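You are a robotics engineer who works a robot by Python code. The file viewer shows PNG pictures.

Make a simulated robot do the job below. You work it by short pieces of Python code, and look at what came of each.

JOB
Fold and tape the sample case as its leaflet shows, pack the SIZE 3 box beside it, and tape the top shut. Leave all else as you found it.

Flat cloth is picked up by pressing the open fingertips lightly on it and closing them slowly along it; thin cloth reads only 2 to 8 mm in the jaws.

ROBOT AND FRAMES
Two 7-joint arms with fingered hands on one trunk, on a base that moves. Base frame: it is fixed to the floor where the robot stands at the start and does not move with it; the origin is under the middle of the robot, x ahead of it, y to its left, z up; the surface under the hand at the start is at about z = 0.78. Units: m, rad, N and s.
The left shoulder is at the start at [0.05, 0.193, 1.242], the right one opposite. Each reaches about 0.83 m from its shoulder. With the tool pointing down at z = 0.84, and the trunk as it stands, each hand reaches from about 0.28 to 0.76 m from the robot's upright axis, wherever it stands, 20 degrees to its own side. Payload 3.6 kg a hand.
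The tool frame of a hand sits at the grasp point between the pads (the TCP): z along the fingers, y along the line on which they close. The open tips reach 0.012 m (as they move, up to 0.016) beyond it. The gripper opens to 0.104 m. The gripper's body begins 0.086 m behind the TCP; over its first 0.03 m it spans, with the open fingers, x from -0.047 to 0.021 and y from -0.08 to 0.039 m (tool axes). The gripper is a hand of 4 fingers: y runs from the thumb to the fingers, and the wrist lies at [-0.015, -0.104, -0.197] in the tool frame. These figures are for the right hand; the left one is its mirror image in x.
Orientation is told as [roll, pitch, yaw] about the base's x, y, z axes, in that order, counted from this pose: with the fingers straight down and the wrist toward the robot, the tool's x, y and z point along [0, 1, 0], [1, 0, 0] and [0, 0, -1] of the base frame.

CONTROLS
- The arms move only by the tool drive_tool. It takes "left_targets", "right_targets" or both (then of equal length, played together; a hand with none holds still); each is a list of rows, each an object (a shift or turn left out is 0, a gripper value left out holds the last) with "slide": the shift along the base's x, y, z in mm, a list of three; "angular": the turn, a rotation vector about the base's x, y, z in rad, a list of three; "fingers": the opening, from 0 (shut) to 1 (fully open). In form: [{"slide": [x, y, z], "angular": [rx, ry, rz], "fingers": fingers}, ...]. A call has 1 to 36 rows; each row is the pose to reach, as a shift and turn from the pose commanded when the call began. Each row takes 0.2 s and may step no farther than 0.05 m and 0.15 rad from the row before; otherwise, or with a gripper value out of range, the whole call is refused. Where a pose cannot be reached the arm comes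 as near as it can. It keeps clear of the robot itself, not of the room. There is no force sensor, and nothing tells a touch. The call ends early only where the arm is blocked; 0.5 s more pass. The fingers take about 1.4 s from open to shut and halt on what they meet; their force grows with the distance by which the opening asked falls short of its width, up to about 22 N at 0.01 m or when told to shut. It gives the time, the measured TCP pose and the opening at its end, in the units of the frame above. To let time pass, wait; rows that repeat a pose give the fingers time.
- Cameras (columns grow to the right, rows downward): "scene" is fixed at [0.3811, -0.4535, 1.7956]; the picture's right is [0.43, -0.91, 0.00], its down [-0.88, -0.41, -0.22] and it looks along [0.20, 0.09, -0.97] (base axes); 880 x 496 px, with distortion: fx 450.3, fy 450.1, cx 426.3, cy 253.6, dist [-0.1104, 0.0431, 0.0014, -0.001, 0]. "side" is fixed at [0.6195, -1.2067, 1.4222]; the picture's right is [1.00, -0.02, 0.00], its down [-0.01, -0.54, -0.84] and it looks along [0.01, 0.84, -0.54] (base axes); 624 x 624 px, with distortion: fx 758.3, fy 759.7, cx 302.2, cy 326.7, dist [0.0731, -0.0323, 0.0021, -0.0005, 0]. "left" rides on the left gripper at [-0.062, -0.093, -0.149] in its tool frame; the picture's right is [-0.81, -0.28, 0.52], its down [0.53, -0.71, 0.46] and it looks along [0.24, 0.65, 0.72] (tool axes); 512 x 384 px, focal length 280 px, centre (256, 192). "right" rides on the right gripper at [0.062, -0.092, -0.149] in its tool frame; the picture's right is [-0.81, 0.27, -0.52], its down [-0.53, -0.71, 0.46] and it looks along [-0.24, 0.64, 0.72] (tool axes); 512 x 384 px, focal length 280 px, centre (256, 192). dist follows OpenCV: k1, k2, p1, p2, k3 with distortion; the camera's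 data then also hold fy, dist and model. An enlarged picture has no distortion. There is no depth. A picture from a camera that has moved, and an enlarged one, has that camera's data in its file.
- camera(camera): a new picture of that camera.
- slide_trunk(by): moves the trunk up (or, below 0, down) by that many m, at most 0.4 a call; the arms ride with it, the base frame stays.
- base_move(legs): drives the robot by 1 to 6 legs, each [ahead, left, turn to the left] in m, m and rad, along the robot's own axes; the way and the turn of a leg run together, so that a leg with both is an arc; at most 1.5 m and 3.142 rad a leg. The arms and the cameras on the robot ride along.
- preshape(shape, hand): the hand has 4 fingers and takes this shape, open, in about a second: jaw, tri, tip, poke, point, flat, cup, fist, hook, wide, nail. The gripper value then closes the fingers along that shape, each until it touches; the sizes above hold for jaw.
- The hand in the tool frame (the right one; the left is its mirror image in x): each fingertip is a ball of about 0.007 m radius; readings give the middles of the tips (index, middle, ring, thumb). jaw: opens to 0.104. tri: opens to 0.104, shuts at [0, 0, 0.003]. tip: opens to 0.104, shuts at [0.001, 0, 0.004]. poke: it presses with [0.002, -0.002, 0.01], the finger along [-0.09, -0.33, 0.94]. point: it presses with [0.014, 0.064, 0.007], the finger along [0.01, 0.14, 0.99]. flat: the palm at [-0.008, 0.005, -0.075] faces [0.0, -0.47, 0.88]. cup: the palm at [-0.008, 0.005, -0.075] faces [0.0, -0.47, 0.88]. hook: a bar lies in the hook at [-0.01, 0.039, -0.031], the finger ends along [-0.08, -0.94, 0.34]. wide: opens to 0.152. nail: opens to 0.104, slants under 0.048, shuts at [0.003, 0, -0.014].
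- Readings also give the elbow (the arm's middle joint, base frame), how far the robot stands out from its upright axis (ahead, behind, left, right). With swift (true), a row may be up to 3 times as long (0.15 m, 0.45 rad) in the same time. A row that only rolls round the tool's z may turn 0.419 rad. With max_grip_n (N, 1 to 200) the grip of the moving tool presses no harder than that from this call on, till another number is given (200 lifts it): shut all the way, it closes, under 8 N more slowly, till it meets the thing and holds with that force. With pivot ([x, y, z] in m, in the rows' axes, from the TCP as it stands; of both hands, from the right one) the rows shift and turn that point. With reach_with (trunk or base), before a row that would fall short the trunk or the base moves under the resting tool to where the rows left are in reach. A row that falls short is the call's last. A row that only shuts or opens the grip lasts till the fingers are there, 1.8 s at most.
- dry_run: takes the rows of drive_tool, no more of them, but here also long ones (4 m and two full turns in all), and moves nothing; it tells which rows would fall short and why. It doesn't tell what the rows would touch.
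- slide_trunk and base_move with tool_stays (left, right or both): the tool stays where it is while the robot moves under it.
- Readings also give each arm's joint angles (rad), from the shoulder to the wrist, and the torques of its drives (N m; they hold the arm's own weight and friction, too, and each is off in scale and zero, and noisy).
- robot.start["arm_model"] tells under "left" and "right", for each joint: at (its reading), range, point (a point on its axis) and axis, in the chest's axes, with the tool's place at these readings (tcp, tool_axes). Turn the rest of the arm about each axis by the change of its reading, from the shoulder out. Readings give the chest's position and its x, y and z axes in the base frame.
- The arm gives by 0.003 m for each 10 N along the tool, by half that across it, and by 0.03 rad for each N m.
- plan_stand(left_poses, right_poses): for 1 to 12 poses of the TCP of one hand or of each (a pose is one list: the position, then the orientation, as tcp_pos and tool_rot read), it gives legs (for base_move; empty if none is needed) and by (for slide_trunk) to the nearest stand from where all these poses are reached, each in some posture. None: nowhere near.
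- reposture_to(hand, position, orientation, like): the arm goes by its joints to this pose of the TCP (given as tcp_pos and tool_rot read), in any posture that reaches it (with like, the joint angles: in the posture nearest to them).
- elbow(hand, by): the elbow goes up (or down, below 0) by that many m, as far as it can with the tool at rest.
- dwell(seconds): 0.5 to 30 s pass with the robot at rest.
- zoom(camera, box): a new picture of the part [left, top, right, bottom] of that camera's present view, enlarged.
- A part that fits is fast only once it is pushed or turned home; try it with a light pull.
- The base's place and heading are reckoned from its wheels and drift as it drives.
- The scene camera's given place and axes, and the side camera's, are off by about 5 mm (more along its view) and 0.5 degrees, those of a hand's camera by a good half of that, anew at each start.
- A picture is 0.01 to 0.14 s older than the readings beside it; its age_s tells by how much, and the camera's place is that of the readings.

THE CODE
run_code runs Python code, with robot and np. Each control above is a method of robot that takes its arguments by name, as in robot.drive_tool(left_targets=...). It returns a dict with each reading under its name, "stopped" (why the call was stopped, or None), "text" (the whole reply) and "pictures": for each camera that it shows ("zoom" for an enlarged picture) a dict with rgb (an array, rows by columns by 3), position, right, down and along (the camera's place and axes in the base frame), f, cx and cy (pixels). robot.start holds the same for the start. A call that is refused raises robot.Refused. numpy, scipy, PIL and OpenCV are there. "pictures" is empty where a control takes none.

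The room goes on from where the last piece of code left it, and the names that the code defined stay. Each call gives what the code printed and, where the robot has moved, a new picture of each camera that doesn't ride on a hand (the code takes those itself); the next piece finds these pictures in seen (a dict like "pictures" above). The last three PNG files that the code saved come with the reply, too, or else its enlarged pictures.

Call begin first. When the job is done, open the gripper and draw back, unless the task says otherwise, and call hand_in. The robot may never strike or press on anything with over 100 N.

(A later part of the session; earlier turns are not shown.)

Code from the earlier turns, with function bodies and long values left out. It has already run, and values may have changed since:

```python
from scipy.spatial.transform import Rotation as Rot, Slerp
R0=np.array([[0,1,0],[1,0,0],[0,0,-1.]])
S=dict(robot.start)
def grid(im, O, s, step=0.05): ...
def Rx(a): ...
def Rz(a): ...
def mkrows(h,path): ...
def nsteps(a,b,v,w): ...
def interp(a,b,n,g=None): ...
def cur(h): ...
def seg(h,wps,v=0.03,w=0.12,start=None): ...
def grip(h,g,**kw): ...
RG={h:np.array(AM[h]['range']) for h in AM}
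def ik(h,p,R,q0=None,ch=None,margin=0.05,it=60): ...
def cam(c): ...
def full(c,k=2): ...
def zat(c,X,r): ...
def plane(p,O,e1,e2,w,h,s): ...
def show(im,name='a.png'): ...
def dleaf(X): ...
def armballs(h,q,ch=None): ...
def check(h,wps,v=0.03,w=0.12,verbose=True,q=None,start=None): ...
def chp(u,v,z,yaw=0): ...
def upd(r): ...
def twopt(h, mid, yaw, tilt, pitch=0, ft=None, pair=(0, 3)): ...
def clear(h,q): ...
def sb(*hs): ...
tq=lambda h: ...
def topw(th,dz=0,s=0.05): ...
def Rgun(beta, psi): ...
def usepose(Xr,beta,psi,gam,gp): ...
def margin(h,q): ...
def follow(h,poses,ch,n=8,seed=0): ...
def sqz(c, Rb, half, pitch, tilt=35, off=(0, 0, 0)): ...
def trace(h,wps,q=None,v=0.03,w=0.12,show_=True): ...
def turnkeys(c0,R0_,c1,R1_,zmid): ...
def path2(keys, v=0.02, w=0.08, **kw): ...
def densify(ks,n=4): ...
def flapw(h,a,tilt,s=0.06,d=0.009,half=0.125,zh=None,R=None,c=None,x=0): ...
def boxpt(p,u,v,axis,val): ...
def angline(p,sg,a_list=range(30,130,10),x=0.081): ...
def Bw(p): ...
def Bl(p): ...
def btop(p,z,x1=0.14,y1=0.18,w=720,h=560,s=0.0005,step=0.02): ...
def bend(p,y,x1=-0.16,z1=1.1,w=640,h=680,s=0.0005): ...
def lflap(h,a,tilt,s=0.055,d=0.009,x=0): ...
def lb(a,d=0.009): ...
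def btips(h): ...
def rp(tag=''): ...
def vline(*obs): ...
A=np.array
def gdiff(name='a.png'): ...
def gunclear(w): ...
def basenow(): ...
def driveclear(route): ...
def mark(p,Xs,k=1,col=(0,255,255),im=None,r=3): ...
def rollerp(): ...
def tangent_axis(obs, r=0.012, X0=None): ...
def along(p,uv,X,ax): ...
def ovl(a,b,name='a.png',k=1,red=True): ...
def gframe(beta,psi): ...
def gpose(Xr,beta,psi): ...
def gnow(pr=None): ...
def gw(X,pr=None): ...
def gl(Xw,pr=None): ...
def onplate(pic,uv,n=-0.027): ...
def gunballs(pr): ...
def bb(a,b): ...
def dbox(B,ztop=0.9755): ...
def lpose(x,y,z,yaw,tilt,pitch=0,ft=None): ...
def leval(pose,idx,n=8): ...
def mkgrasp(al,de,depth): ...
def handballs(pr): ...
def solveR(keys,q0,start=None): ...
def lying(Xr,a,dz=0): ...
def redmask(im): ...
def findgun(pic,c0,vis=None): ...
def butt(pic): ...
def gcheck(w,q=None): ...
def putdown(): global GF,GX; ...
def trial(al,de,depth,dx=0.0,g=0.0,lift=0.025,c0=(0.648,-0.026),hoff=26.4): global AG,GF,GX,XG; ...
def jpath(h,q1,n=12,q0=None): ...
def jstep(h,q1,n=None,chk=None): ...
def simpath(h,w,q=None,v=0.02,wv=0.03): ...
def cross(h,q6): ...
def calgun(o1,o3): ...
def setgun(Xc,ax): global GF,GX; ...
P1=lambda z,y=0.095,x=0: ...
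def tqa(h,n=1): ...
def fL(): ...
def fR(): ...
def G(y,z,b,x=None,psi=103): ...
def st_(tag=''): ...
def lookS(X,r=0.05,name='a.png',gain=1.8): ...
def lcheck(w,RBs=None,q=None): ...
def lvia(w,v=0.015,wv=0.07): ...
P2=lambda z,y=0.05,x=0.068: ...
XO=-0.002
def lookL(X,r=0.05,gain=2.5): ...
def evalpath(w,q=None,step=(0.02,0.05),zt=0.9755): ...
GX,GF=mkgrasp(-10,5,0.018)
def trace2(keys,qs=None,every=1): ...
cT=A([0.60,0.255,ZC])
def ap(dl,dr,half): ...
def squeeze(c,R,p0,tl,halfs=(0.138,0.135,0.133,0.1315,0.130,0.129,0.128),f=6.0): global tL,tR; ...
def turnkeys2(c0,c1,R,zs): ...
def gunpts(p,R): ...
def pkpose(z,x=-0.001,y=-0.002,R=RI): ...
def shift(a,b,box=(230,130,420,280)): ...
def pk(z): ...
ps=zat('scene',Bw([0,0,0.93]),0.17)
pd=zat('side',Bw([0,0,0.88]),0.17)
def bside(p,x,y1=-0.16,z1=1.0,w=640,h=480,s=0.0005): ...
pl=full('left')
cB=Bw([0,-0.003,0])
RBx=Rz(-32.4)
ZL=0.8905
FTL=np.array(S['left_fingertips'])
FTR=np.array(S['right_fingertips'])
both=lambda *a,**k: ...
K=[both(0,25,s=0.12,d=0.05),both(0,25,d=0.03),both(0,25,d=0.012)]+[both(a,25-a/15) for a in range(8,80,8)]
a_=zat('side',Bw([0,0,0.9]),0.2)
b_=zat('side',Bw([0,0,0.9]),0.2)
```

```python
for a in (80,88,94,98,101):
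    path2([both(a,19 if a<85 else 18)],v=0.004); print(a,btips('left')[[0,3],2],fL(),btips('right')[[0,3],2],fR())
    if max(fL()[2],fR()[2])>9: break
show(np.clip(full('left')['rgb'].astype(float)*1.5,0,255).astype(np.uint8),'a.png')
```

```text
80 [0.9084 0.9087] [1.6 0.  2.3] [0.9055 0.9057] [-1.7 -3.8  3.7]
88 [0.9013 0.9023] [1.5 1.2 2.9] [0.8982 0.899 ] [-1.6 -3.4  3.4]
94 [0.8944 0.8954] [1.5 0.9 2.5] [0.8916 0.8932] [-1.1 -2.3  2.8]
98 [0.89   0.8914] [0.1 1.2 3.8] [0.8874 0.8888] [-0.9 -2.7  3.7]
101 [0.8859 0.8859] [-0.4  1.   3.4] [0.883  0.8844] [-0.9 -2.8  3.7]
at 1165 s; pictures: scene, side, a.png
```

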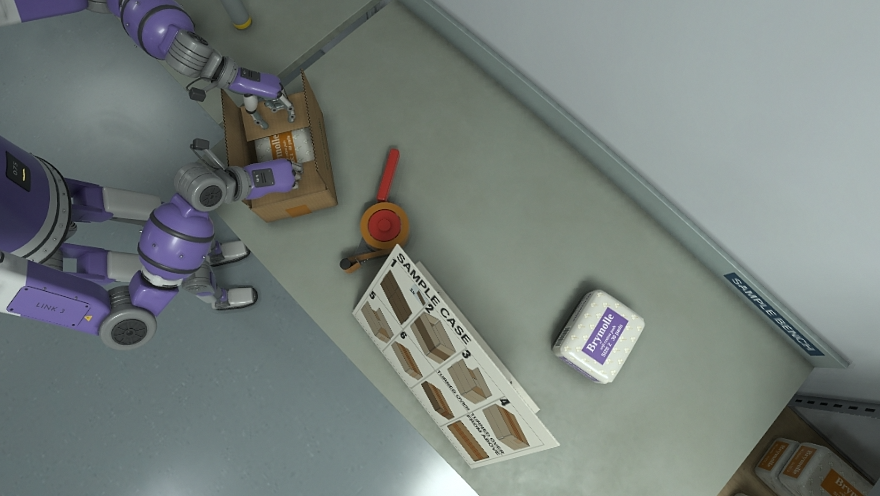

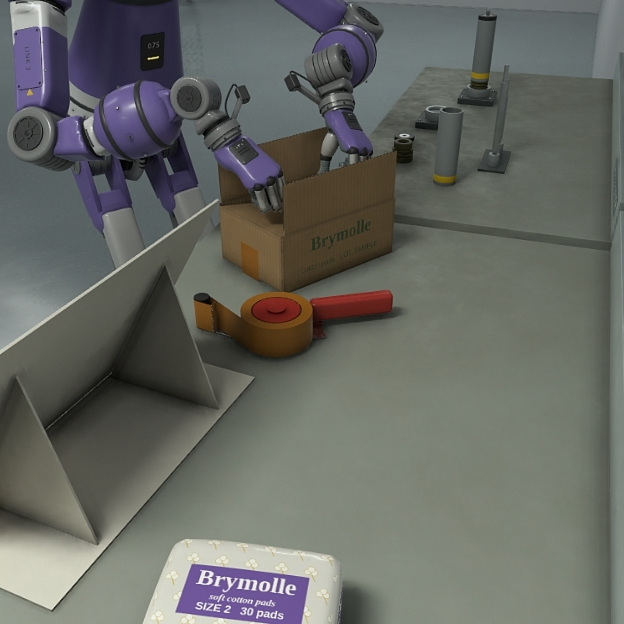

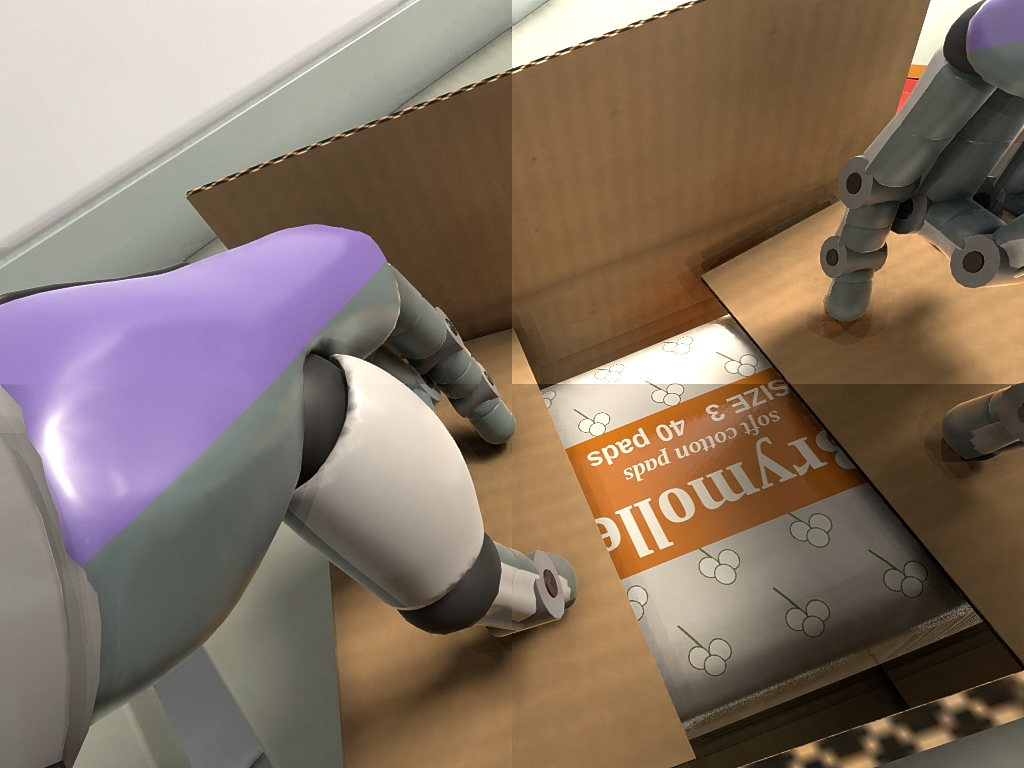

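```python
aL=aR=101
for k in range(4):
    if fL()[2]<5.5: aL+=2
    if fR()[2]<5.5: aR+=1.5
    path2([(flapw('left',aL,18),flapw('right',aR,18))],v=0.003); print(aL,aR,btips('left')[[0,3],2],fL(),btips('right')[[0,3],2],fR())
    if min(fL()[2],fR()[2])>5.5: break
upd(robot.dwell(seconds=25)); print(fL(),fR())
path2([both(a,18) for a in (96,88,80,72)]+[both(66,20,d=0.03)],v=0.008); upd(robot.dwell(seconds=1))
show(np.clip(full('left')['rgb'].astype(float)*1.3,0,255).astype(np.uint8),'a.png'); lookS([0,0,0.9],0.17,'b.png',1.3)
```

```text
103 102.5 [0.884 0.884] [0.6 0.6 2. ] [0.883  0.8836] [ 0.1 -2.4  5.4]
105 104.0 [0.8832 0.8832] [0.2 0.6 4.2] [0.883  0.8833] [ 0.1 -2.6  9. ]
107 104.0 [0.8829 0.883 ] [-2.1  1.8  9.7] [0.8831 0.8836] [-0.5 -3.2  9.3]
[ 0.  -0.6  8.9] [ 0.3 -1.8  8.4]
at 1196 s; pictures: scene, side, a.png, b.png
```

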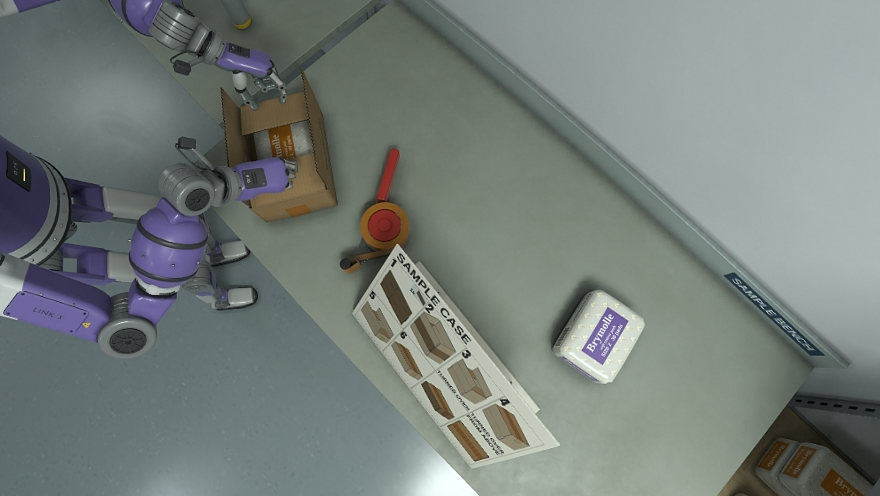

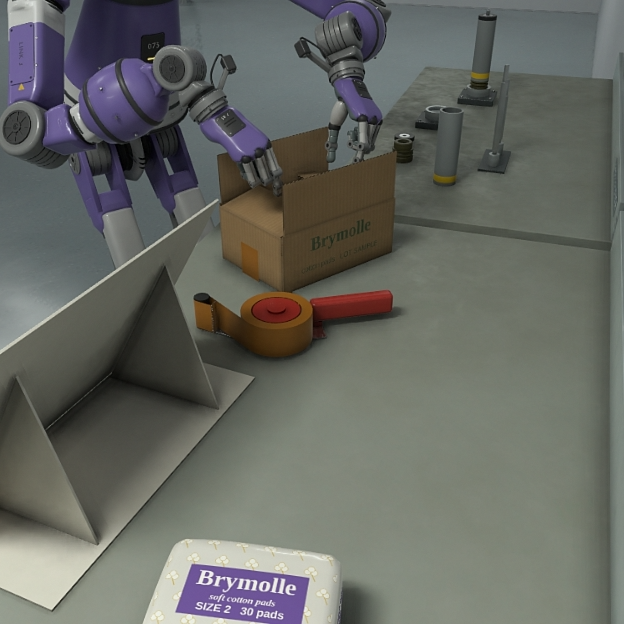

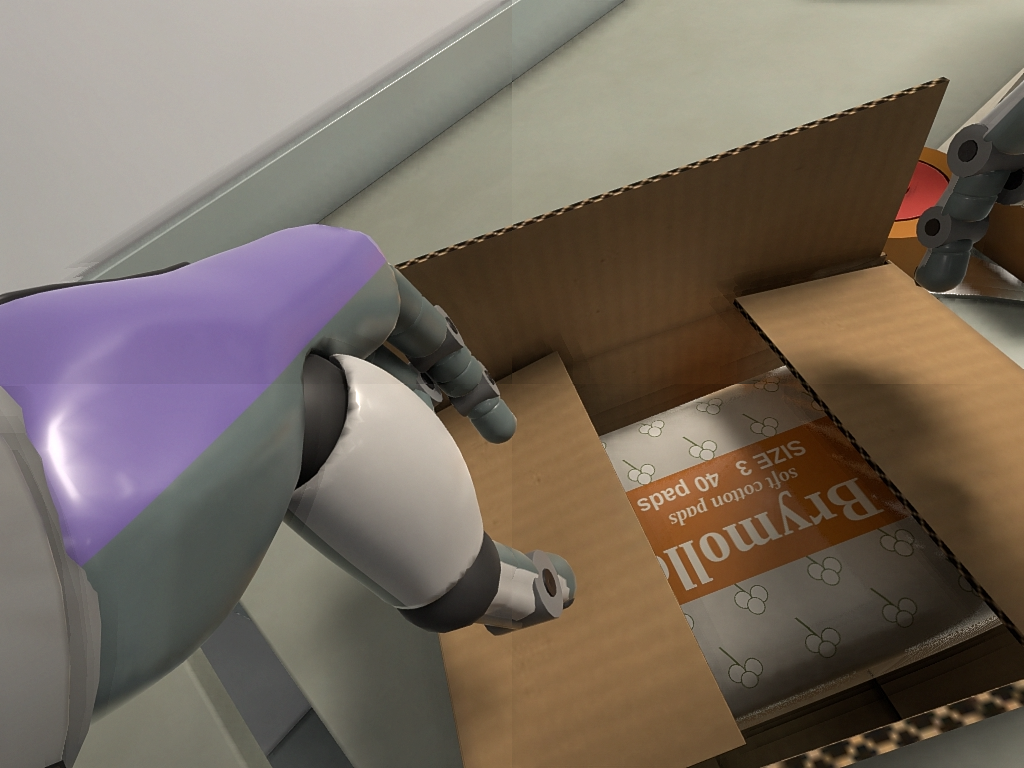

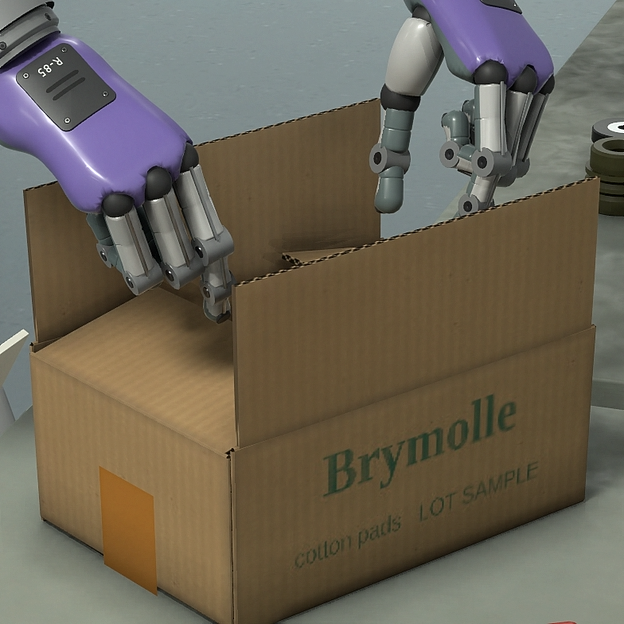

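```python
GXs,GFs=GX.copy(),GF.copy()
TOP=0.893
def dbench(B):
    d=np.stack([np.maximum(0.385-B[:,0],0),np.maximum(B[:,1]-0.44,0),np.maximum(B[:,2]-0.7805,0)],1); D=np.linalg.norm(d,axis=1)-B[:,3]; return round(float(D.min()),3),int(D.argmin())
def G2(y,z,b,gam=0,x=None,psi=None,c=None,Rb=None):
    c=cB if c is None else c; Rb=RBx if Rb is None else Rb
    psi=np.degrees(np.arctan2(Rb[1,1],Rb[0,1])) if psi is None else psi
    F=Rot.from_rotvec(Rb[:,1]*np.radians(gam)).as_matrix()@gframe(b,psi); R=F@GF.T
    return c+Rb@[XO if x is None else x,y,z]-R@GX,R
GX,GF=mkgrasp(-3,5,0.019)
KT=[(-0.205,TOP+0.025,88,0),(-0.16,TOP-0.03,115,3),(-0.136,TOP-0.053,121,6),(-0.134,TOP-0.005,121,2),(-0.114,TOP+0.011,95,0),(0,TOP+0.0075,88,0),(0.123,TOP+0.0075,75,0),(0.147,TOP-0.0115,69,2),(0.131,TOP-0.053,69,6),(0.17,TOP-0.05,92,6),(0.23,TOP-0.05,112,6)]
def simtape(c,yaw,cz,verbose=False):
    ch=chp(0.163,0.504,cz,-31.6); q=A([1.1,0.6,-0.65,1.5,0.6,0.6,0.4]); Rb=Rz(yaw); c=A([c[0],c[1],0]); a=None; mb=(9,); mg=(9,); e_=0; q6=9; cl=9
    for k in KT:
        b=G2(*k,c=c,Rb=Rb)
        for p,R,_ in ([(b[0],b[1],0)] if a is None else interp(a,b,nsteps(a,b,0.02,0.08))):
            q,e=ik('right',p,R,q,ch,margin=0.03); e_=max(e_,e)
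        a=b; B_=armballs('right',q,ch); d=dbench(B_); mb=min(mb,(d[0],d[1],k[:2])); m=np.minimum(q-RG['right'][:,0],RG['right'][:,1]-q); mg=min(mg,(round(float(m.min()),2),int(m.argmin()+1))); q6=min(q6,q[5]); cl=min(cl,(dleaf(B_[:,:3])-B_[:,3]).min(),(dleaf(gunballs(b)[:,:3])-gunballs(b)[:,3]).min())
        if verbose: print(k,q.round(2),round(e,3),d,'el',B_[4,:3].round(3),'wr',B_[9,:3].round(3))
    print(c[:2],yaw,cz,'bench',mb,'margin',mg,'err',round(e_,3),'minq6',round(q6,2),'leaf',round(cl,3))
for c in ((0.58,0.255),(0.55,0.255),(0.55,0.28)):
    for cz in (1.17,1.195,1.25): simtape(c,13,cz)
simtape((0.56,0.255),13,1.195,True)
```

```text
[0.58  0.255] 13 1.17 bench (0.025, 9, (-0.136, 0.84)) margin (0.43, 4) err 0.0 minq6 0.45 leaf 0.095
[0.58  0.255] 13 1.195 bench (0.025, 9, (-0.136, 0.84)) margin (0.48, 2) err 0.0 minq6 0.54 leaf 0.095
[0.58  0.255] 13 1.25 bench (0.025, 9, (-0.136, 0.84)) margin (0.48, 2) err 0.0 minq6 0.74 leaf 0.095
[0.55  0.255] 13 1.17 bench (0.025, 9, (-0.136, 0.84)) margin (0.35, 4) err 0.0 minq6 0.47 leaf 0.11
[0.55  0.255] 13 1.195 bench (0.025, 9, (-0.136, 0.84)) margin (0.44, 4) err 0.0 minq6 0.55 leaf 0.11
[0.55  0.255] 13 1.25 bench (0.025, 9, (-0.136, 0.84)) margin (0.54, 2) err 0.0 minq6 0.74 leaf 0.11
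[0.55 0.28] 13 1.17 bench (0.025, 9, (-0.136, 0.84)) margin (0.36, 4) err 0.0 minq6 0.45 leaf 0.13
[0.55 0.28] 13 1.195 bench (0.025, 9, (-0.136, 0.84)) margin (0.45, 4) err 0.0 minq6 0.54 leaf 0.13
[0.55 0.28] 13 1.25 bench (0.025, 9, (-0.136, 0.84)) margin (0.49, 2) err 0.0 minq6 0.73 leaf 0.13
(-0.205, 0.918, 88, 0) [ 0.96  0.71 -0.73  1.4   0.52  0.93  0.47] 0.0 (0.085, 9) el [0.141 0.071 0.976] wr [0.418 0.008 0.918]
(-0.16, 0.863, 115, 3) [ 0.82  0.61 -0.67  1.42  0.76  0.77  0.54] 0.0 (0.038, 9) el [0.132 0.104 0.945] wr [0.407 0.052 0.871]
(-0.136, 0.84, 121, 6) [ 0.76  0.58 -0.65  1.45  0.82  0.69  0.49] 0.0 (0.025, 9) el [0.126 0.118 0.933] wr [0.403 0.076 0.858]
(-0.134, 0.888, 121, 2) [ 0.74  0.6  -0.58  1.58  0.87  0.64  0.45] 0.0 (0.06, 9) el [0.118 0.116 0.935] wr [0.401 0.078 0.892]
(-0.114, 0.904, 95, 0) [ 0.75  0.65 -0.66  1.67  0.61  0.79  0.29] 0.0 (0.071, 9) el [0.11  0.106 0.943] wr [0.397 0.097 0.903]
(0, 0.9005, 88, 0) [ 0.57  0.55 -0.72  1.92  0.5   0.69 -0.01] 0.0 (0.068, 9) el [0.087 0.153 0.913] wr [0.371 0.208 0.9  ]
(0.123, 0.9005, 75, 0) [ 0.44  0.4  -0.91  2.05  0.26  0.58 -0.32] 0.0 (0.075, 9) el [0.079 0.212 0.889] wr [0.344 0.328 0.901]
(0.147, 0.8815000000000001, 69, 2) [ 0.44  0.38 -0.98  2.01  0.17  0.55 -0.39] 0.0 (0.066, 9) el [0.08  0.221 0.887] wr [0.338 0.351 0.889]
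(0.131, 0.84, 69, 6) [ 0.46  0.4  -0.98  1.91  0.19  0.59 -0.35] 0.0 (0.039, 9) el [0.083 0.212 0.889] wr [0.343 0.336 0.861]
(0.17, 0.843, 92, 6) [ 0.32  0.27 -0.91  1.91  0.36  0.62 -0.29] 0.0 (0.044, 9) el [0.066 0.266 0.88 ] wr [0.334 0.374 0.862]
(0.23, 0.843, 112, 6) [ 0.17  0.12 -0.91  1.88  0.48  0.68 -0.26] 0.0 (0.051, 9) el [0.05  0.33  0.882] wr [0.32  0.433 0.861]
[0.56  0.255] 13 1.195 bench (0.025, 9, (-0.136, 0.84)) margin (0.46, 4) err 0.0 minq6 0.55 leaf 0.105
at 1196 s; pictures: none, as the robot has not moved
```

```python
GX,GF=GXs,GFs
c0=Bw([0,0,0.842]); Ra=RBx.copy(); p0,tl=-5,24; c1=A([0.58,0.25,0.842]); Rb=Rz(13)
path2([sqz(c0+[0,0,0.105],Ra,0.13,0,22)],v=0.02)
grip('left',0.6); grip('right',0.6); FTL=np.array(S['left_fingertips']); FTR=np.array(S['right_fingertips'])
K=[sqz(c0+[0,0,0.08],Ra,0.165,p0,tl),sqz(c0,Ra,0.155,p0,tl),sqz(c0,Ra,0.142,p0,tl)]
KK=[sqz(c0+(c1-c0)*t+[0,0,0.005],Rz(-32.4+45.4*t),0.131,p0,tl) for t in np.linspace(0,1,12)]
trace2(K+KK)
path2(K[:2],v=0.02); path2(K[2:],v=0.006); upd(robot.dwell(seconds=0.5)); sb('left','right')
lookS([0,0,0.88],0.2,'a.png',1.3)
```

```text
left margin (0.29, 'j4 k12') err 0.0 step 0.13 clear 0.13 low 0.877 [ 0.48  0.52 -0.94  2.22 -0.4  -1.65  1.87]
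right margin (0.45, 'j4 k0') err 0.0 step 0.14 clear 0.088 low 0.876 [ 1.14  0.39 -0.68  0.96  1.48 -1.08 -0.61]
left p [0.677  0.3733 0.845 ] err mm [ 2.2  0.5 -1. ] rot err [ 0.1 -0.1 -0.3] open 0.0622 q [0.88, 0.944, -0.993, 1.831, 0.555, -0.632, 1.124] el [0.527 0.784 1.08 ]
right p [0.5208 0.1307 0.8436] err mm [-0.7 -0.6 -1.1] rot err [0.1 0.2 0. ] open 0.0623 q [0.508, 0.555, -0.422, 1.868, 0.485, -0.908, 0.693] el [0.078 0.145 0.981]
t 1202.3 base [0.163 0.504] -31.6 chest [0.189 0.484 1.25 ] bow 20.4 trunk [-0.471, 0.065]
clearance L,R 0.135 0.171
at 1202 s; pictures: scene, side, a.png
```

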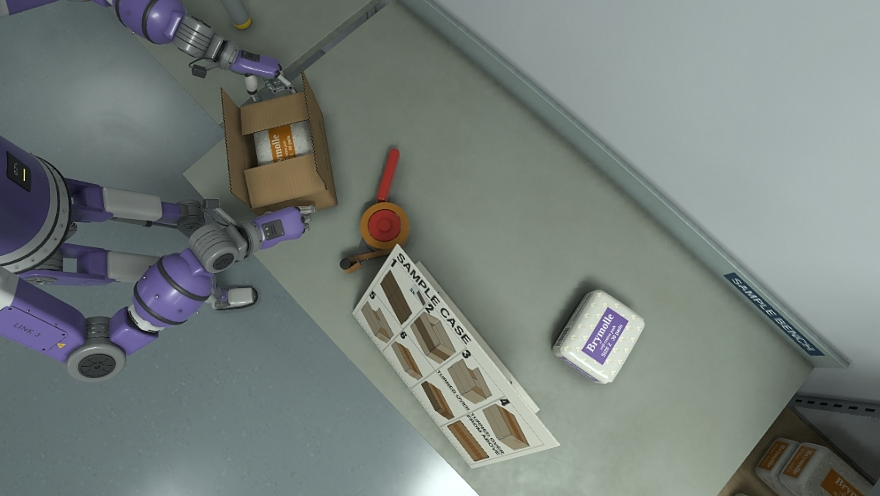

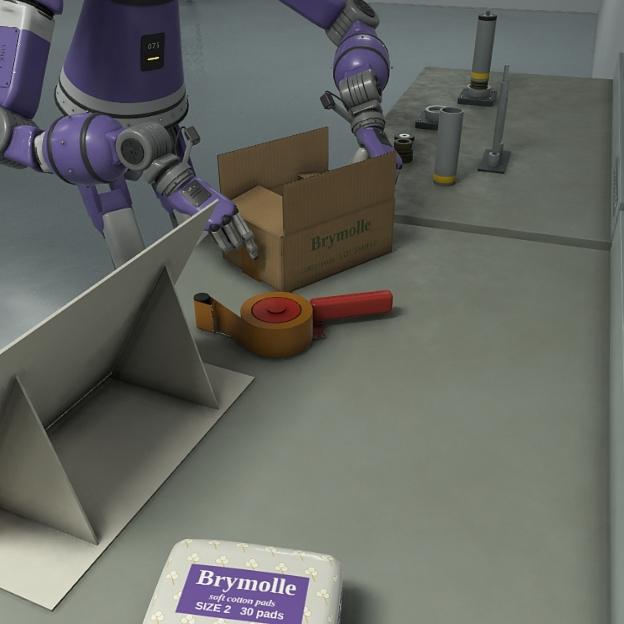

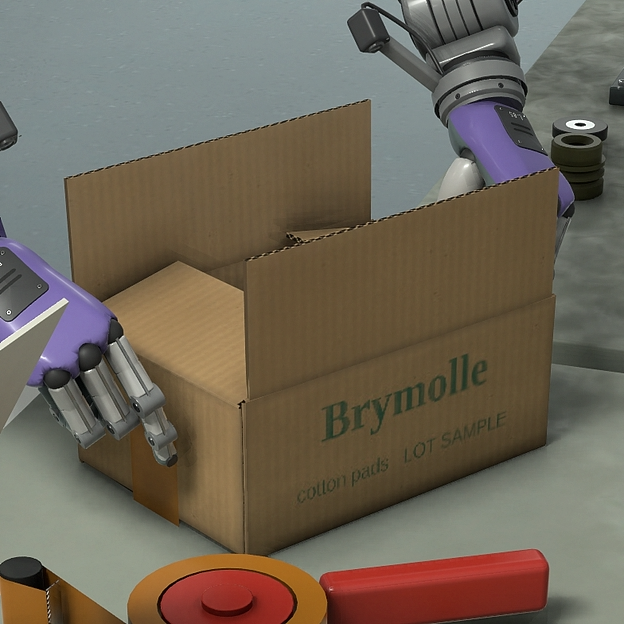

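```python
hf=squeeze(c0,Ra,p0,tl)
r0=cam('left')
path2([sqz(c0+[0,0,0.008],Ra,hf,p0,tl)],v=0.003); upd(robot.dwell(seconds=0.5)); print(fL(),fR(),shift(r0,cam('left'),(330,150,500,330)))
lookS([0,0,0.84],0.16,'a.png',1.3)
```

```text
0.138 [ 1.1  1.8 -0.5] [-0.2 -0.4  0.1] [0.1393 0.1388] [-0.1381 -0.1382]
0.135 [ 3.   1.2 -2. ] [ 1.2 -0.4 -1. ] [0.134  0.1334] [-0.1365 -0.1382]
0.133 [ 3.   3.4 -1.4] [-0.3 -3.1  1.2] [0.1337 0.1332] [-0.1345 -0.1367]
0.1315 [ 2.9  5.3 -1.6] [-0.6 -5.7  1.2] [0.1355 0.1343] [-0.1346 -0.1365]
0.13 [ 4.8  6.3 -3.6] [-0.3 -7.7  0. ] [0.1342 0.1329] [-0.1341 -0.1364]
[ 2.7  5.5 -3.6] [-0.7 -6.9 -1.1] [-4.69  8.01]
at 1207 s; pictures: scene, side, a.png
```

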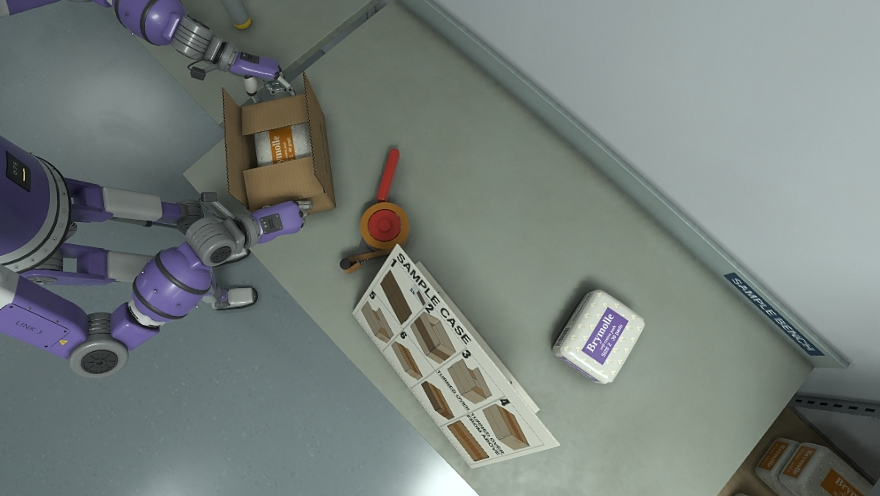

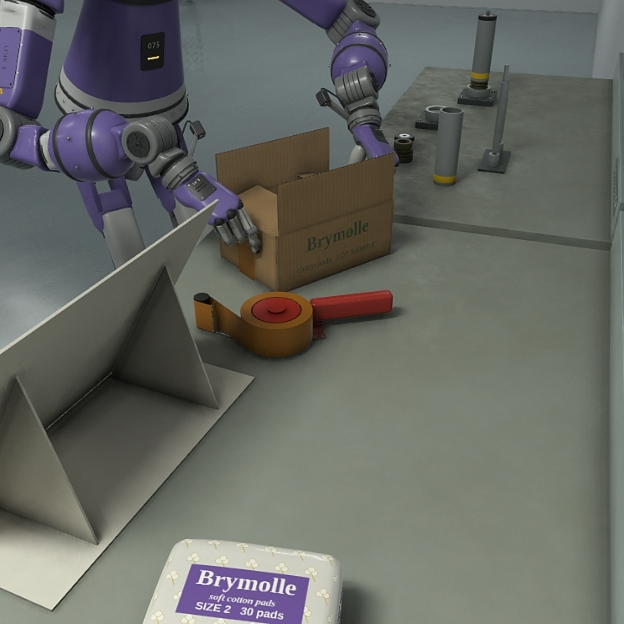

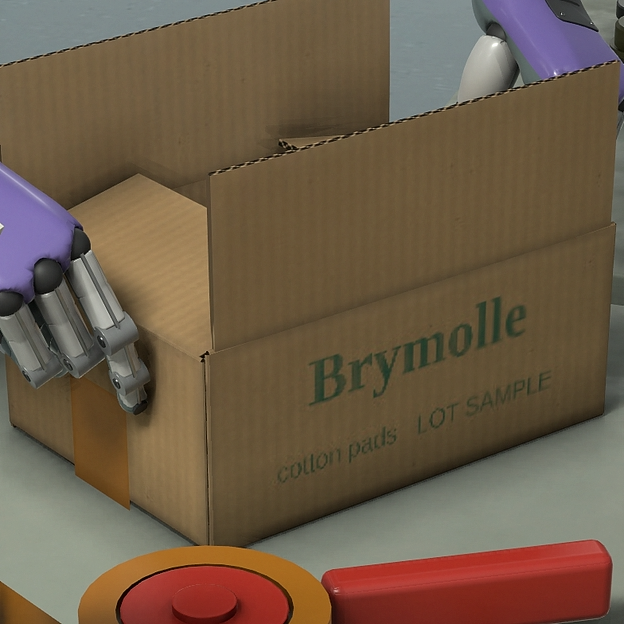

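```python
ps=zat('scene',Bw([0,0,0.93]),0.17); show(btop(ps,0.98),'a.png')
pd=zat('side',Bw([0,0,0.88]),0.17)
show(np.hstack([bend(pd,-0.1285,x1=-0.12,z1=1.0,w=480,h=480),bside(pd,0.088)]),'b.png')
r1=cam('left'); show(np.clip(np.hstack([r0['rgb'],r1['rgb']]).astype(float)*1.4,0,255).astype(np.uint8),'c.png'); print(btips('left')[[0,3]],btips('right')[[0,3]])
```

```text
[[ 0.0339  0.1335  0.8518]
 [-0.0343  0.1356  0.8461]] [[ 0.0315 -0.133   0.8492]
 [-0.0329 -0.1338  0.8451]]
at 1207 s; pictures: a.png, b.png, c.png
```

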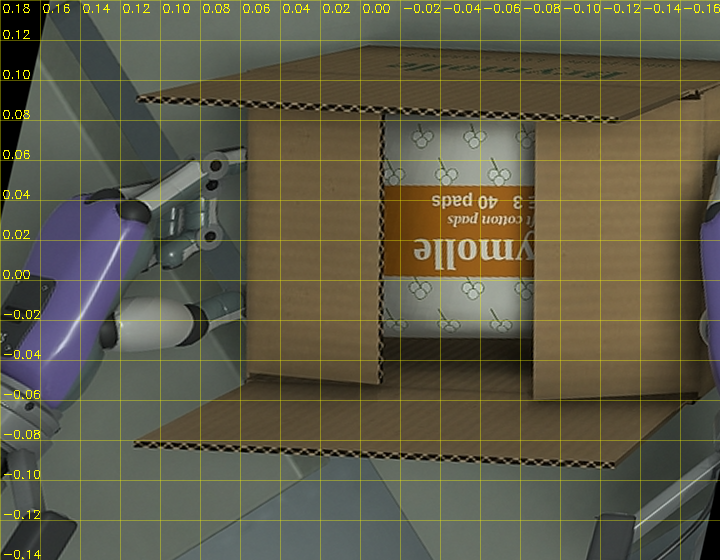

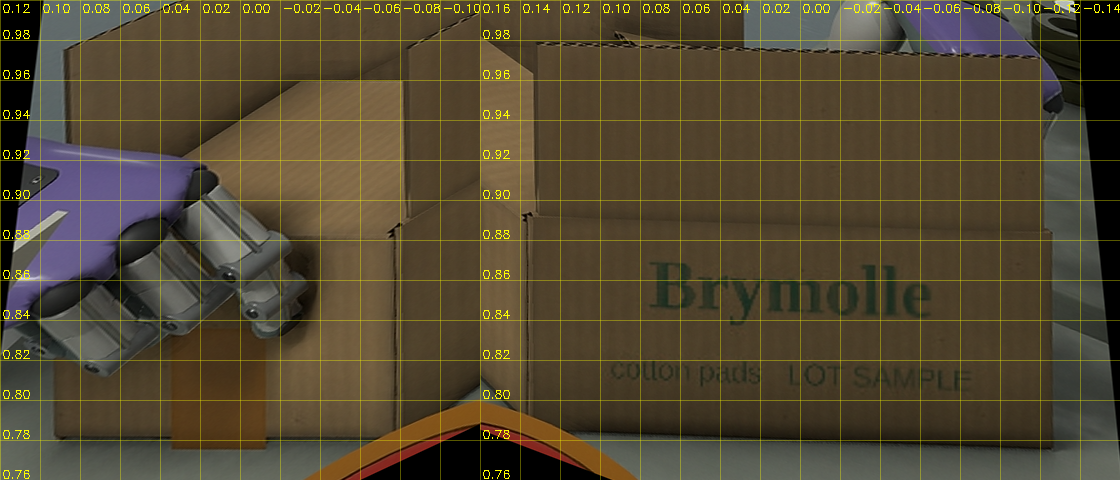

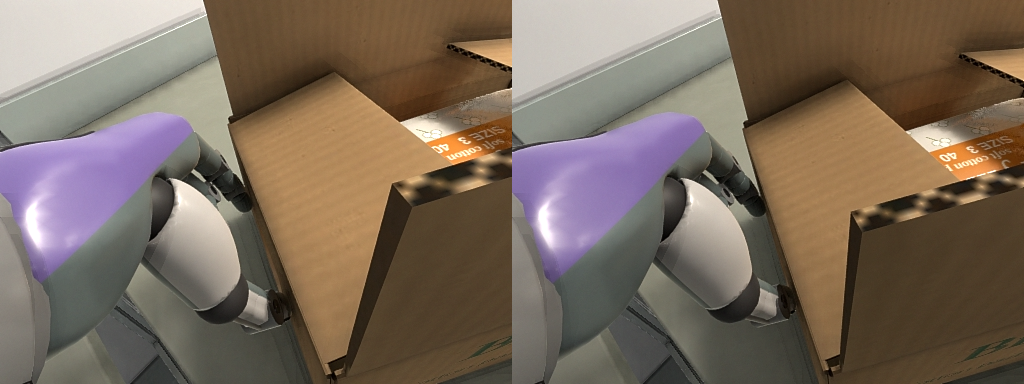

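```python
Rb=Rz(15)
KK=[sqz(c0+(c1-c0)*t+[0,0,0.009],Rz(-32.4+47.4*t),hf,p0,tl) for t in np.linspace(0,1,14)[1:]]
trace2(KK+[sqz(c1,Rb,0.155,p0,tl)])
path2(KK,v=0.01,w=0.06); print(fL(),fR())
path2([sqz(c1,Rb,hf,p0,tl)],v=0.003); path2([sqz(c1,Rb,0.138,p0,tl)],v=0.003); path2([sqz(c1,Rb,0.15,p0,tl)],v=0.008); upd(robot.dwell(seconds=0.5)); sb('left','right')
cB=np.r_[c1[:2],0]; RBx=Rz(12.7)
ps=zat('scene',Bw([0,0,0.93]),0.17); show(btop(ps,0.975),'a.png')
```

```text
left margin (0.26, 'j4 k13') err 0.0 step 0.12 clear 0.154 low 0.877 [ 0.42  0.56 -0.95  2.25 -0.45 -1.66  1.92]
right margin (0.61, 'j4 k13') err 0.0 step 0.14 clear 0.058 low 0.876 [ 1.26  0.3  -0.64  0.64  1.52 -1.14 -0.83]
[  8.8   6.7 -10.7] [ 6.6 -4.3 -8.1]
left p [0.5422 0.394  0.8451] err mm [ 1.1 -1.4 -0.9] rot err [ 0.  -0.1 -0.5] open 0.0621 q [0.44, 0.552, -0.956, 2.239, -0.442, -1.66, 1.922] el [0.416 0.742 0.969]
right p [0.6194 0.1032 0.8445] err mm [ 0.1 -0.4 -0.2] rot err [0. 0. 0.] open 0.0616 q [1.232, 0.3, -0.614, 0.686, 1.485, -1.148, -0.806] el [0.275 0.114 1.067]
t 1216.4 base [0.163 0.504] -31.6 chest [0.189 0.484 1.252] bow 20.2 trunk [-0.471, 0.065]
clearance L,R 0.27 0.062
at 1216 s; pictures: scene, side, a.png
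```

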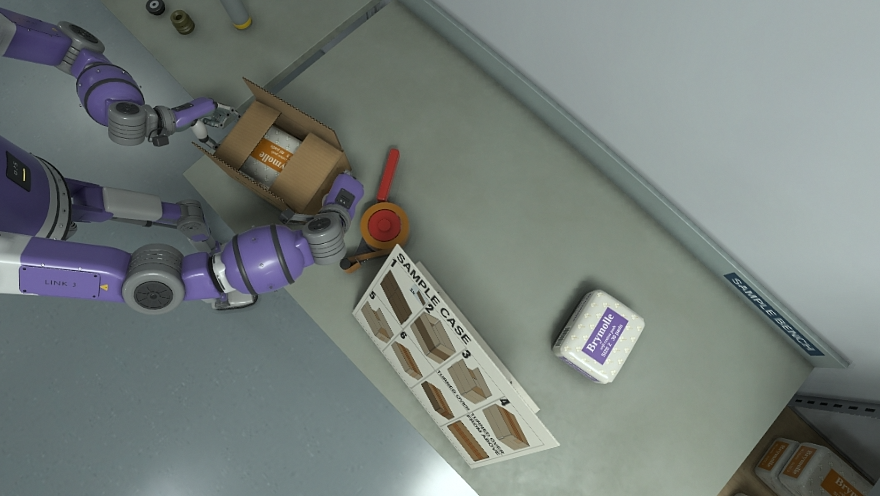

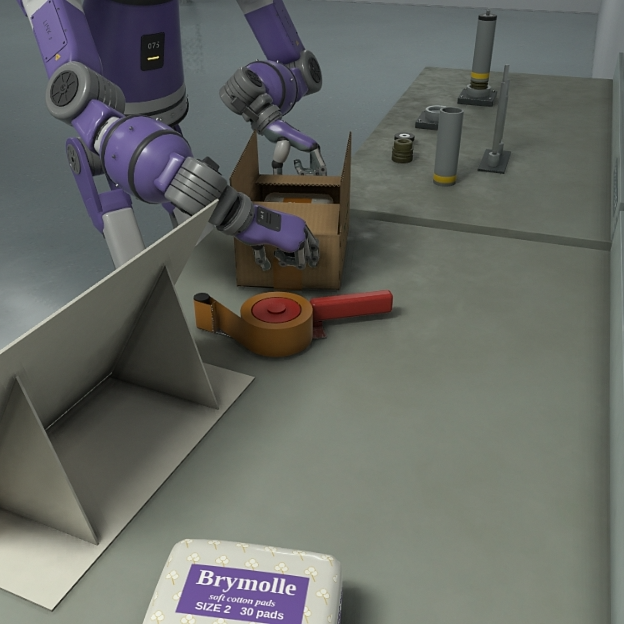

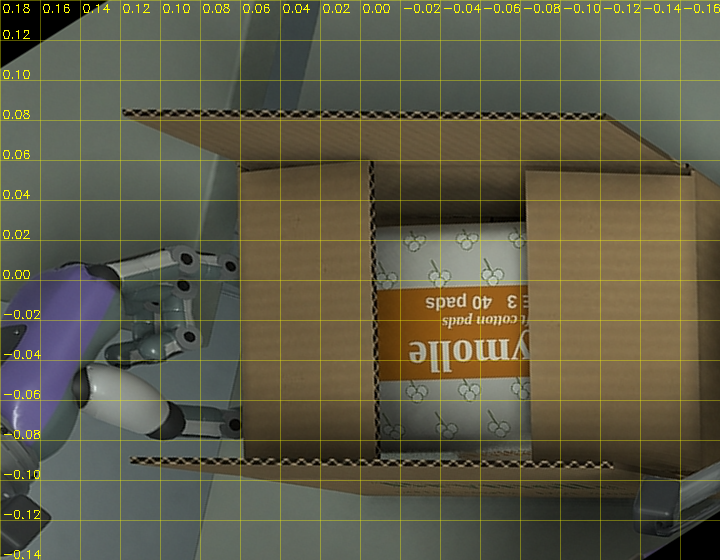

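```python
k0=sqz(c1+[0,0,0.05],Rb,0.155,p0,20)
cB=Bw([-0.004,-0.003,0]); RBx=Rz(12.2)
wl=[k0[0],(Bw([0.09,0.19,0.93]),Rz(-10)@Rx(-20)@R0),(Bw([0.14,0.17,0.97]),Rz(-45)@Rx(-20)@R0),(Bw([0.16,0.06,0.98]),Rz(-70)@Rx(-25)@R0),lflap('left',0,25,d=0.05)]
wr=[k0[1],(Bw([-0.06,-0.19,0.94]),Rz(-10)@Rx(20)@R0),(Bw([-0.15,-0.16,0.97]),Rz(-45)@Rx(20)@R0),(Bw([-0.16,-0.08,0.98]),Rz(-70)@Rx(20)@R0),lflap('right',0,17,d=0.04)]
def boxclear(h,w,zt=0.9755):
    q=A(S[h+'_joint angles']); a=cur(h)
    for b in w:
        m=(9,); e_=0; cl=9; db=(9,)
        for p,R,_ in interp(a,b,max(4,nsteps(a,b,0.02,0.08))):
            q,e=ik(h,p,R,q,margin=0.03); e_=max(e,e_); B_=armballs(h,q); m=min(m,dbox(B_,zt)); cl=min(cl,clear(h,q)); db=min(db,dbench(B_))
        a=b; print(h[0],q.round(2),round(e_,3),'box',m,'leaf',cl,'bench',db)
boxclear('left',wl+[lb(0)[0]]); boxclear('right',wr+[lb(0)[1]])
trace2(list(zip(wl,wr))+[lb(a) for a in (0,30,60,96)])
```

```text
l [ 0.52  0.5  -0.93  2.37 -0.38 -1.9   1.77] 0.0 box (0.012, 15) leaf 0.257 bench (0.067, 14)
l [ 0.53  1.05 -0.55  2.37  0.41 -1.27  1.49] 0.0 box (0.023, 14) leaf 0.189 bench (0.11, 14)
l [ 0.85  1.15 -0.6   2.    1.24 -0.95  0.51] 0.0 box (0.05, 14) leaf 0.184 bench (0.14, 14)
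l [ 1.26  0.68 -0.72  1.33  1.54 -1.26 -0.18] 0.0 box (0.046, 15) leaf 0.16 bench (0.176, 14)
l [ 1.34  0.47 -0.79  1.07  1.51 -1.26 -0.35] 0.0 box (0.036, 15) leaf 0.169 bench (0.153, 14)
l [ 1.28  0.51 -0.81  1.29  1.47 -1.22 -0.18] 0.0 box (-0.005, 15) leaf 0.173 bench (0.154, 14)
r [ 1.22  0.4  -0.64  0.98  1.42 -1.16 -0.59] 0.0 box (0.008, 14) leaf 0.069 bench (0.066, 14)
r [ 1.08  0.69 -0.6   1.47  1.21 -1.13  0.09] 0.0 box (0.018, 15) leaf 0.094 bench (0.112, 14)
r [ 0.72  0.96 -0.43  2.13  0.72 -1.24  1.09] 0.0 box (0.033, 15) leaf 0.098 bench (0.149, 14)
r [ 0.73  0.73 -0.59  2.45  0.25 -1.84  1.61] 0.0 box (0.049, 14) leaf 0.132 bench (0.177, 14)
r [ 1.6   0.6  -1.72  2.37  0.55 -1.97  2.6 ] 0.0 box (0.025, 15) leaf 0.215 bench (0.155, 14)
r [ 1.62  0.53 -1.69  2.27  0.59 -1.95  2.57] 0.0 box (-0.006, 15) leaf 0.27 bench (0.156, 14)
left margin (0.08, 'j4 k1') err 0.0 step 0.15 clear 0.166 low 0.901 [ 1.14  0.5  -0.87  1.44  1.36 -1.09 -0.09]
right margin (0.03, 'j6 k4') err 0.0 step 0.46 clear 0.087 low 0.927 [ 1.53  0.43 -1.77  2.03  0.39 -1.76  2.62]
at 1216 s; pictures: none, as the robot has not moved
```

```python
def lflap2(h,a,tilt,pitch=0,s=0.055,d=0.009,x=0):
    sg=1 if h=='left' else -1; t=np.radians(a); R=RBx@Rz(-90)
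    p,Rt=twopt(h,[x,sg*(0.0865-s*np.sin(t)+d*np.cos(t)),ZL+s*np.cos(t)+d*np.sin(t)],0,-sg*tilt,pitch,ft=FTL if h=='left' else FTR)
    return cB+R@p,R@Rt
for tilt,pitch,x in ((17,0,0),(12,0,0),(17,-8,0),(17,8,0),(17,0,0.02),(12,0,0.02)):
    print(tilt,pitch,x); trace('right',wr[:3]+[lflap2('right',0,tilt,pitch,0.06,0.035,x),lflap2('right',0,tilt,pitch,0.06,0.009,x),lflap2('right',45,tilt+5,pitch,0.055,0.009,x),lflap2('right',96,24,0,0.05,0.009,x)][0:4],show_=False)
    check('right',wr[:3]+[lflap2('right',0,tilt,pitch,0.06,0.035,x),lflap2('right',0,tilt,pitch,0.06,0.009,x),lflap2('right',45,tilt+5,pitch,0.055,0.009,x),lflap2('right',96,24,0,0.05,0.009,x)],v=0.015,w=0.06)
```

```text
17 0 0
right worst (0.03, 'j6 row 31') fails [] leaf 0.069 q_end [ 0.48 -0.02 -0.62  2.02 -0.56 -1.64  1.41] elbow [0.17 0.3  0.94]
12 0 0
right worst (0.03, 'j6 row 30') fails [] leaf 0.069 q_end [ 1.58  0.41 -1.83  2.02  0.43 -1.73  2.67] elbow [0.29 0.08 1.14]
17 -8 0
right worst (0.03, 'j6 row 31') fails [] leaf 0.069 q_end [ 0.53  0.05 -0.69  2.02 -0.5  -1.68  1.49] elbow [0.17 0.27 0.94]
17 8 0
right worst (0.03, 'j6 row 31') fails [] leaf 0.069 q_end [ 1.3   0.44 -1.53  2.02  0.22 -1.82  2.4 ] elbow [0.25 0.09 1.07]
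17 0 0.02
right worst (0.03, 'j6 row 31') fails [] leaf 0.069 q_end [ 0.51  0.02 -0.6   2.01 -0.5  -1.63  1.42] elbow [0.17 0.28 0.94]
12 0 0.02
right worst (0.03, 'j6 row 30') fails [] leaf 0.069 q_end [ 1.51  0.47 -1.73  2.01  0.37 -1.71  2.56] elbow [0.27 0.07 1.12]
at 1216 s; pictures: none, as the robot has not moved
```

```python
wr=[k0[1],(Bw([-0.06,-0.195,0.90]),Rz(-10)@Rx(20)@R0),(Bw([-0.15,-0.17,0.915]),Rz(-45)@Rx(16)@R0),(Bw([-0.135,-0.08,0.93]),Rz(-68)@Rx(14)@R0),lflap2('right',0,14,0,0.055,0.025,0.005)]
wl[1]=(Bw([0.09,0.19,0.91]),Rz(-10)@Rx(-20)@R0)
def lb(a,d=0.009):
    s=0.056-0.006*a/90; return lflap2('left',a,25,0,s,d),lflap2('right',a,min(24,14+a/7),0,s,d,0.005)
boxclear('right',wr+[lb(a)[1] for a in (0,20,45,70,96)]); boxclear('left',wl)
print(robot.dry_run(right_targets=mkrows('right',seg('right',wr+[lb(a)[1] for a in (0,20,45,70,96)],0.05,0.15))[:36])['text'][:500])
```

```text
r [ 1.22  0.4  -0.64  0.98  1.42 -1.16 -0.59] 0.0 box (0.008, 14) leaf 0.069 bench (0.066, 14)
r [ 1.04  0.66 -0.61  1.38  1.21 -1.06  0.01] 0.0 box (0.019, 15) leaf 0.086 bench (0.105, 14)
r [ 0.67  0.89 -0.47  2.03  0.59 -1.19  1.02] 0.0 box (0.038, 15) leaf 0.088 bench (0.107, 14)
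r [ 0.7   0.59 -0.65  2.27  0.1  -1.81  1.47] 0.0 box (0.023, 14) leaf 0.111 bench (0.124, 14)
r [ 0.49 -0.01 -0.58  2.29 -0.61 -1.98  1.11] 0.0 box (0.009, 15) leaf 0.202 bench (0.14, 14)
r [ 0.53 -0.04 -0.59  2.23 -0.61 -1.97  1.12] 0.0 box (-0.007, 15) leaf 0.265 bench (0.156, 14)
r [ 0.53 -0.06 -0.59  2.19 -0.6  -1.91  1.17] 0.0 box (-0.025, 14) leaf 0.266 bench (0.155, 14)
r [ 0.52 -0.07 -0.58  2.13 -0.59 -1.8   1.24] 0.0 box (-0.03, 14) leaf 0.267 bench (0.143, 14)
r [ 0.48 -0.06 -0.58  2.08 -0.57 -1.68  1.32] 0.0 box (-0.03, 14) leaf 0.268 bench (0.124, 14)
r [ 0.46 -0.05 -0.59  2.02 -0.57 -1.61  1.37] 0.0 box (-0.038, 12) leaf 0.268 bench (0.102, 14)
l [ 0.52  0.5  -0.93  2.37 -0.38 -1.9   1.77] 0.0 box (0.012, 15) leaf 0.257 bench (0.067, 14)
l [ 0.52  1.05 -0.59  2.33  0.36 -1.21  1.51] 0.0 box (0.023, 14) leaf 0.184 bench (0.107, 14)
l [ 0.88  1.17 -0.64  2.    1.25 -0.92  0.52] 0.0 box (0.05, 14) leaf 0.182 bench (0.123, 14)
l [ 1.27  0.69 -0.75  1.33  1.56 -1.24 -0.18] 0.0 box (0.046, 15) leaf 0.162 bench (0.176, 14)
l [ 1.35  0.47 -0.81  1.07  1.53 -1.25 -0.35] 0.0 box (0.036, 15) leaf 0.17 bench (0.153, 14)
every row is in reach
right fingertips at the last pose, as now bent (base frame): [[0.578, -0.006, 0.892], [0.556, 0.04, 0.935], [0.539, 0.046, 0.935], [0.59, 0.07, 0.892]]
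at 1216 s; pictures: scene, side
```

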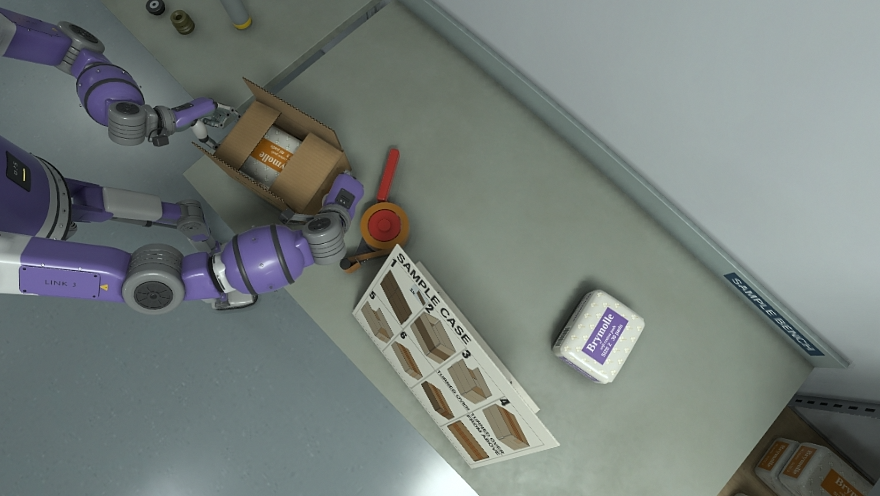

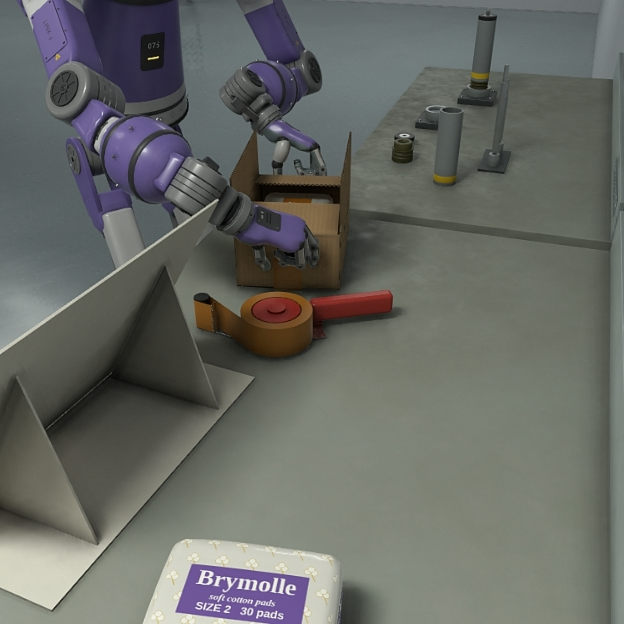

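```python
path2(list(zip(wl,wr)),v=0.025,w=0.1); path2([lb(0,0.016)],v=0.008); upd(robot.dwell(seconds=0.5)); sb('left','right'); tL,tR=tq('left'),tq('right'); rp()
pd=zat('side',Bw([0,-0.05,0.93]),0.15); show(np.clip(bend(pd,-0.1265,x1=-0.16,z1=1.05,w=640,h=560)*1.3,0,255).astype(np.uint8),'a.png')
show(btop(zat('scene',Bw([0,0,0.93]),0.17),0.975),'b.png')
```

```text
left p [0.6775 0.2681 0.9492] err mm [-0.   0.6 -1.2] rot err [ 0.1  0.1 -0.1] open 0.0621 q [1.286, 0.497, -0.799, 1.244, 1.475, -1.23, -0.223] el [0.579 0.623 1.093]
right p [0.4769 0.2187 0.9476] err mm [ 0.3 -0.5 -1.8] rot err [ 0.2 -0.  -0. ] open 0.0616 q [0.546, 0.024, -0.614, 2.257, -0.55, -2.011, 1.183] el [0.178 0.277 0.946]
t 1223.4 base [0.163 0.504] -31.6 chest [0.19  0.484 1.251] bow 20.3 trunk [-0.471, 0.065]
clearance L,R 0.173 0.263
 L [ 0.1017 -0.0379  0.9459  0.1011  0.0396  0.9467] [0. 0. 0.] R [-0.1035 -0.0436  0.9438 -0.1025  0.0335  0.9451] [0. 0. 0.]
at 1223 s; pictures: scene, side, a.png, b.png
```

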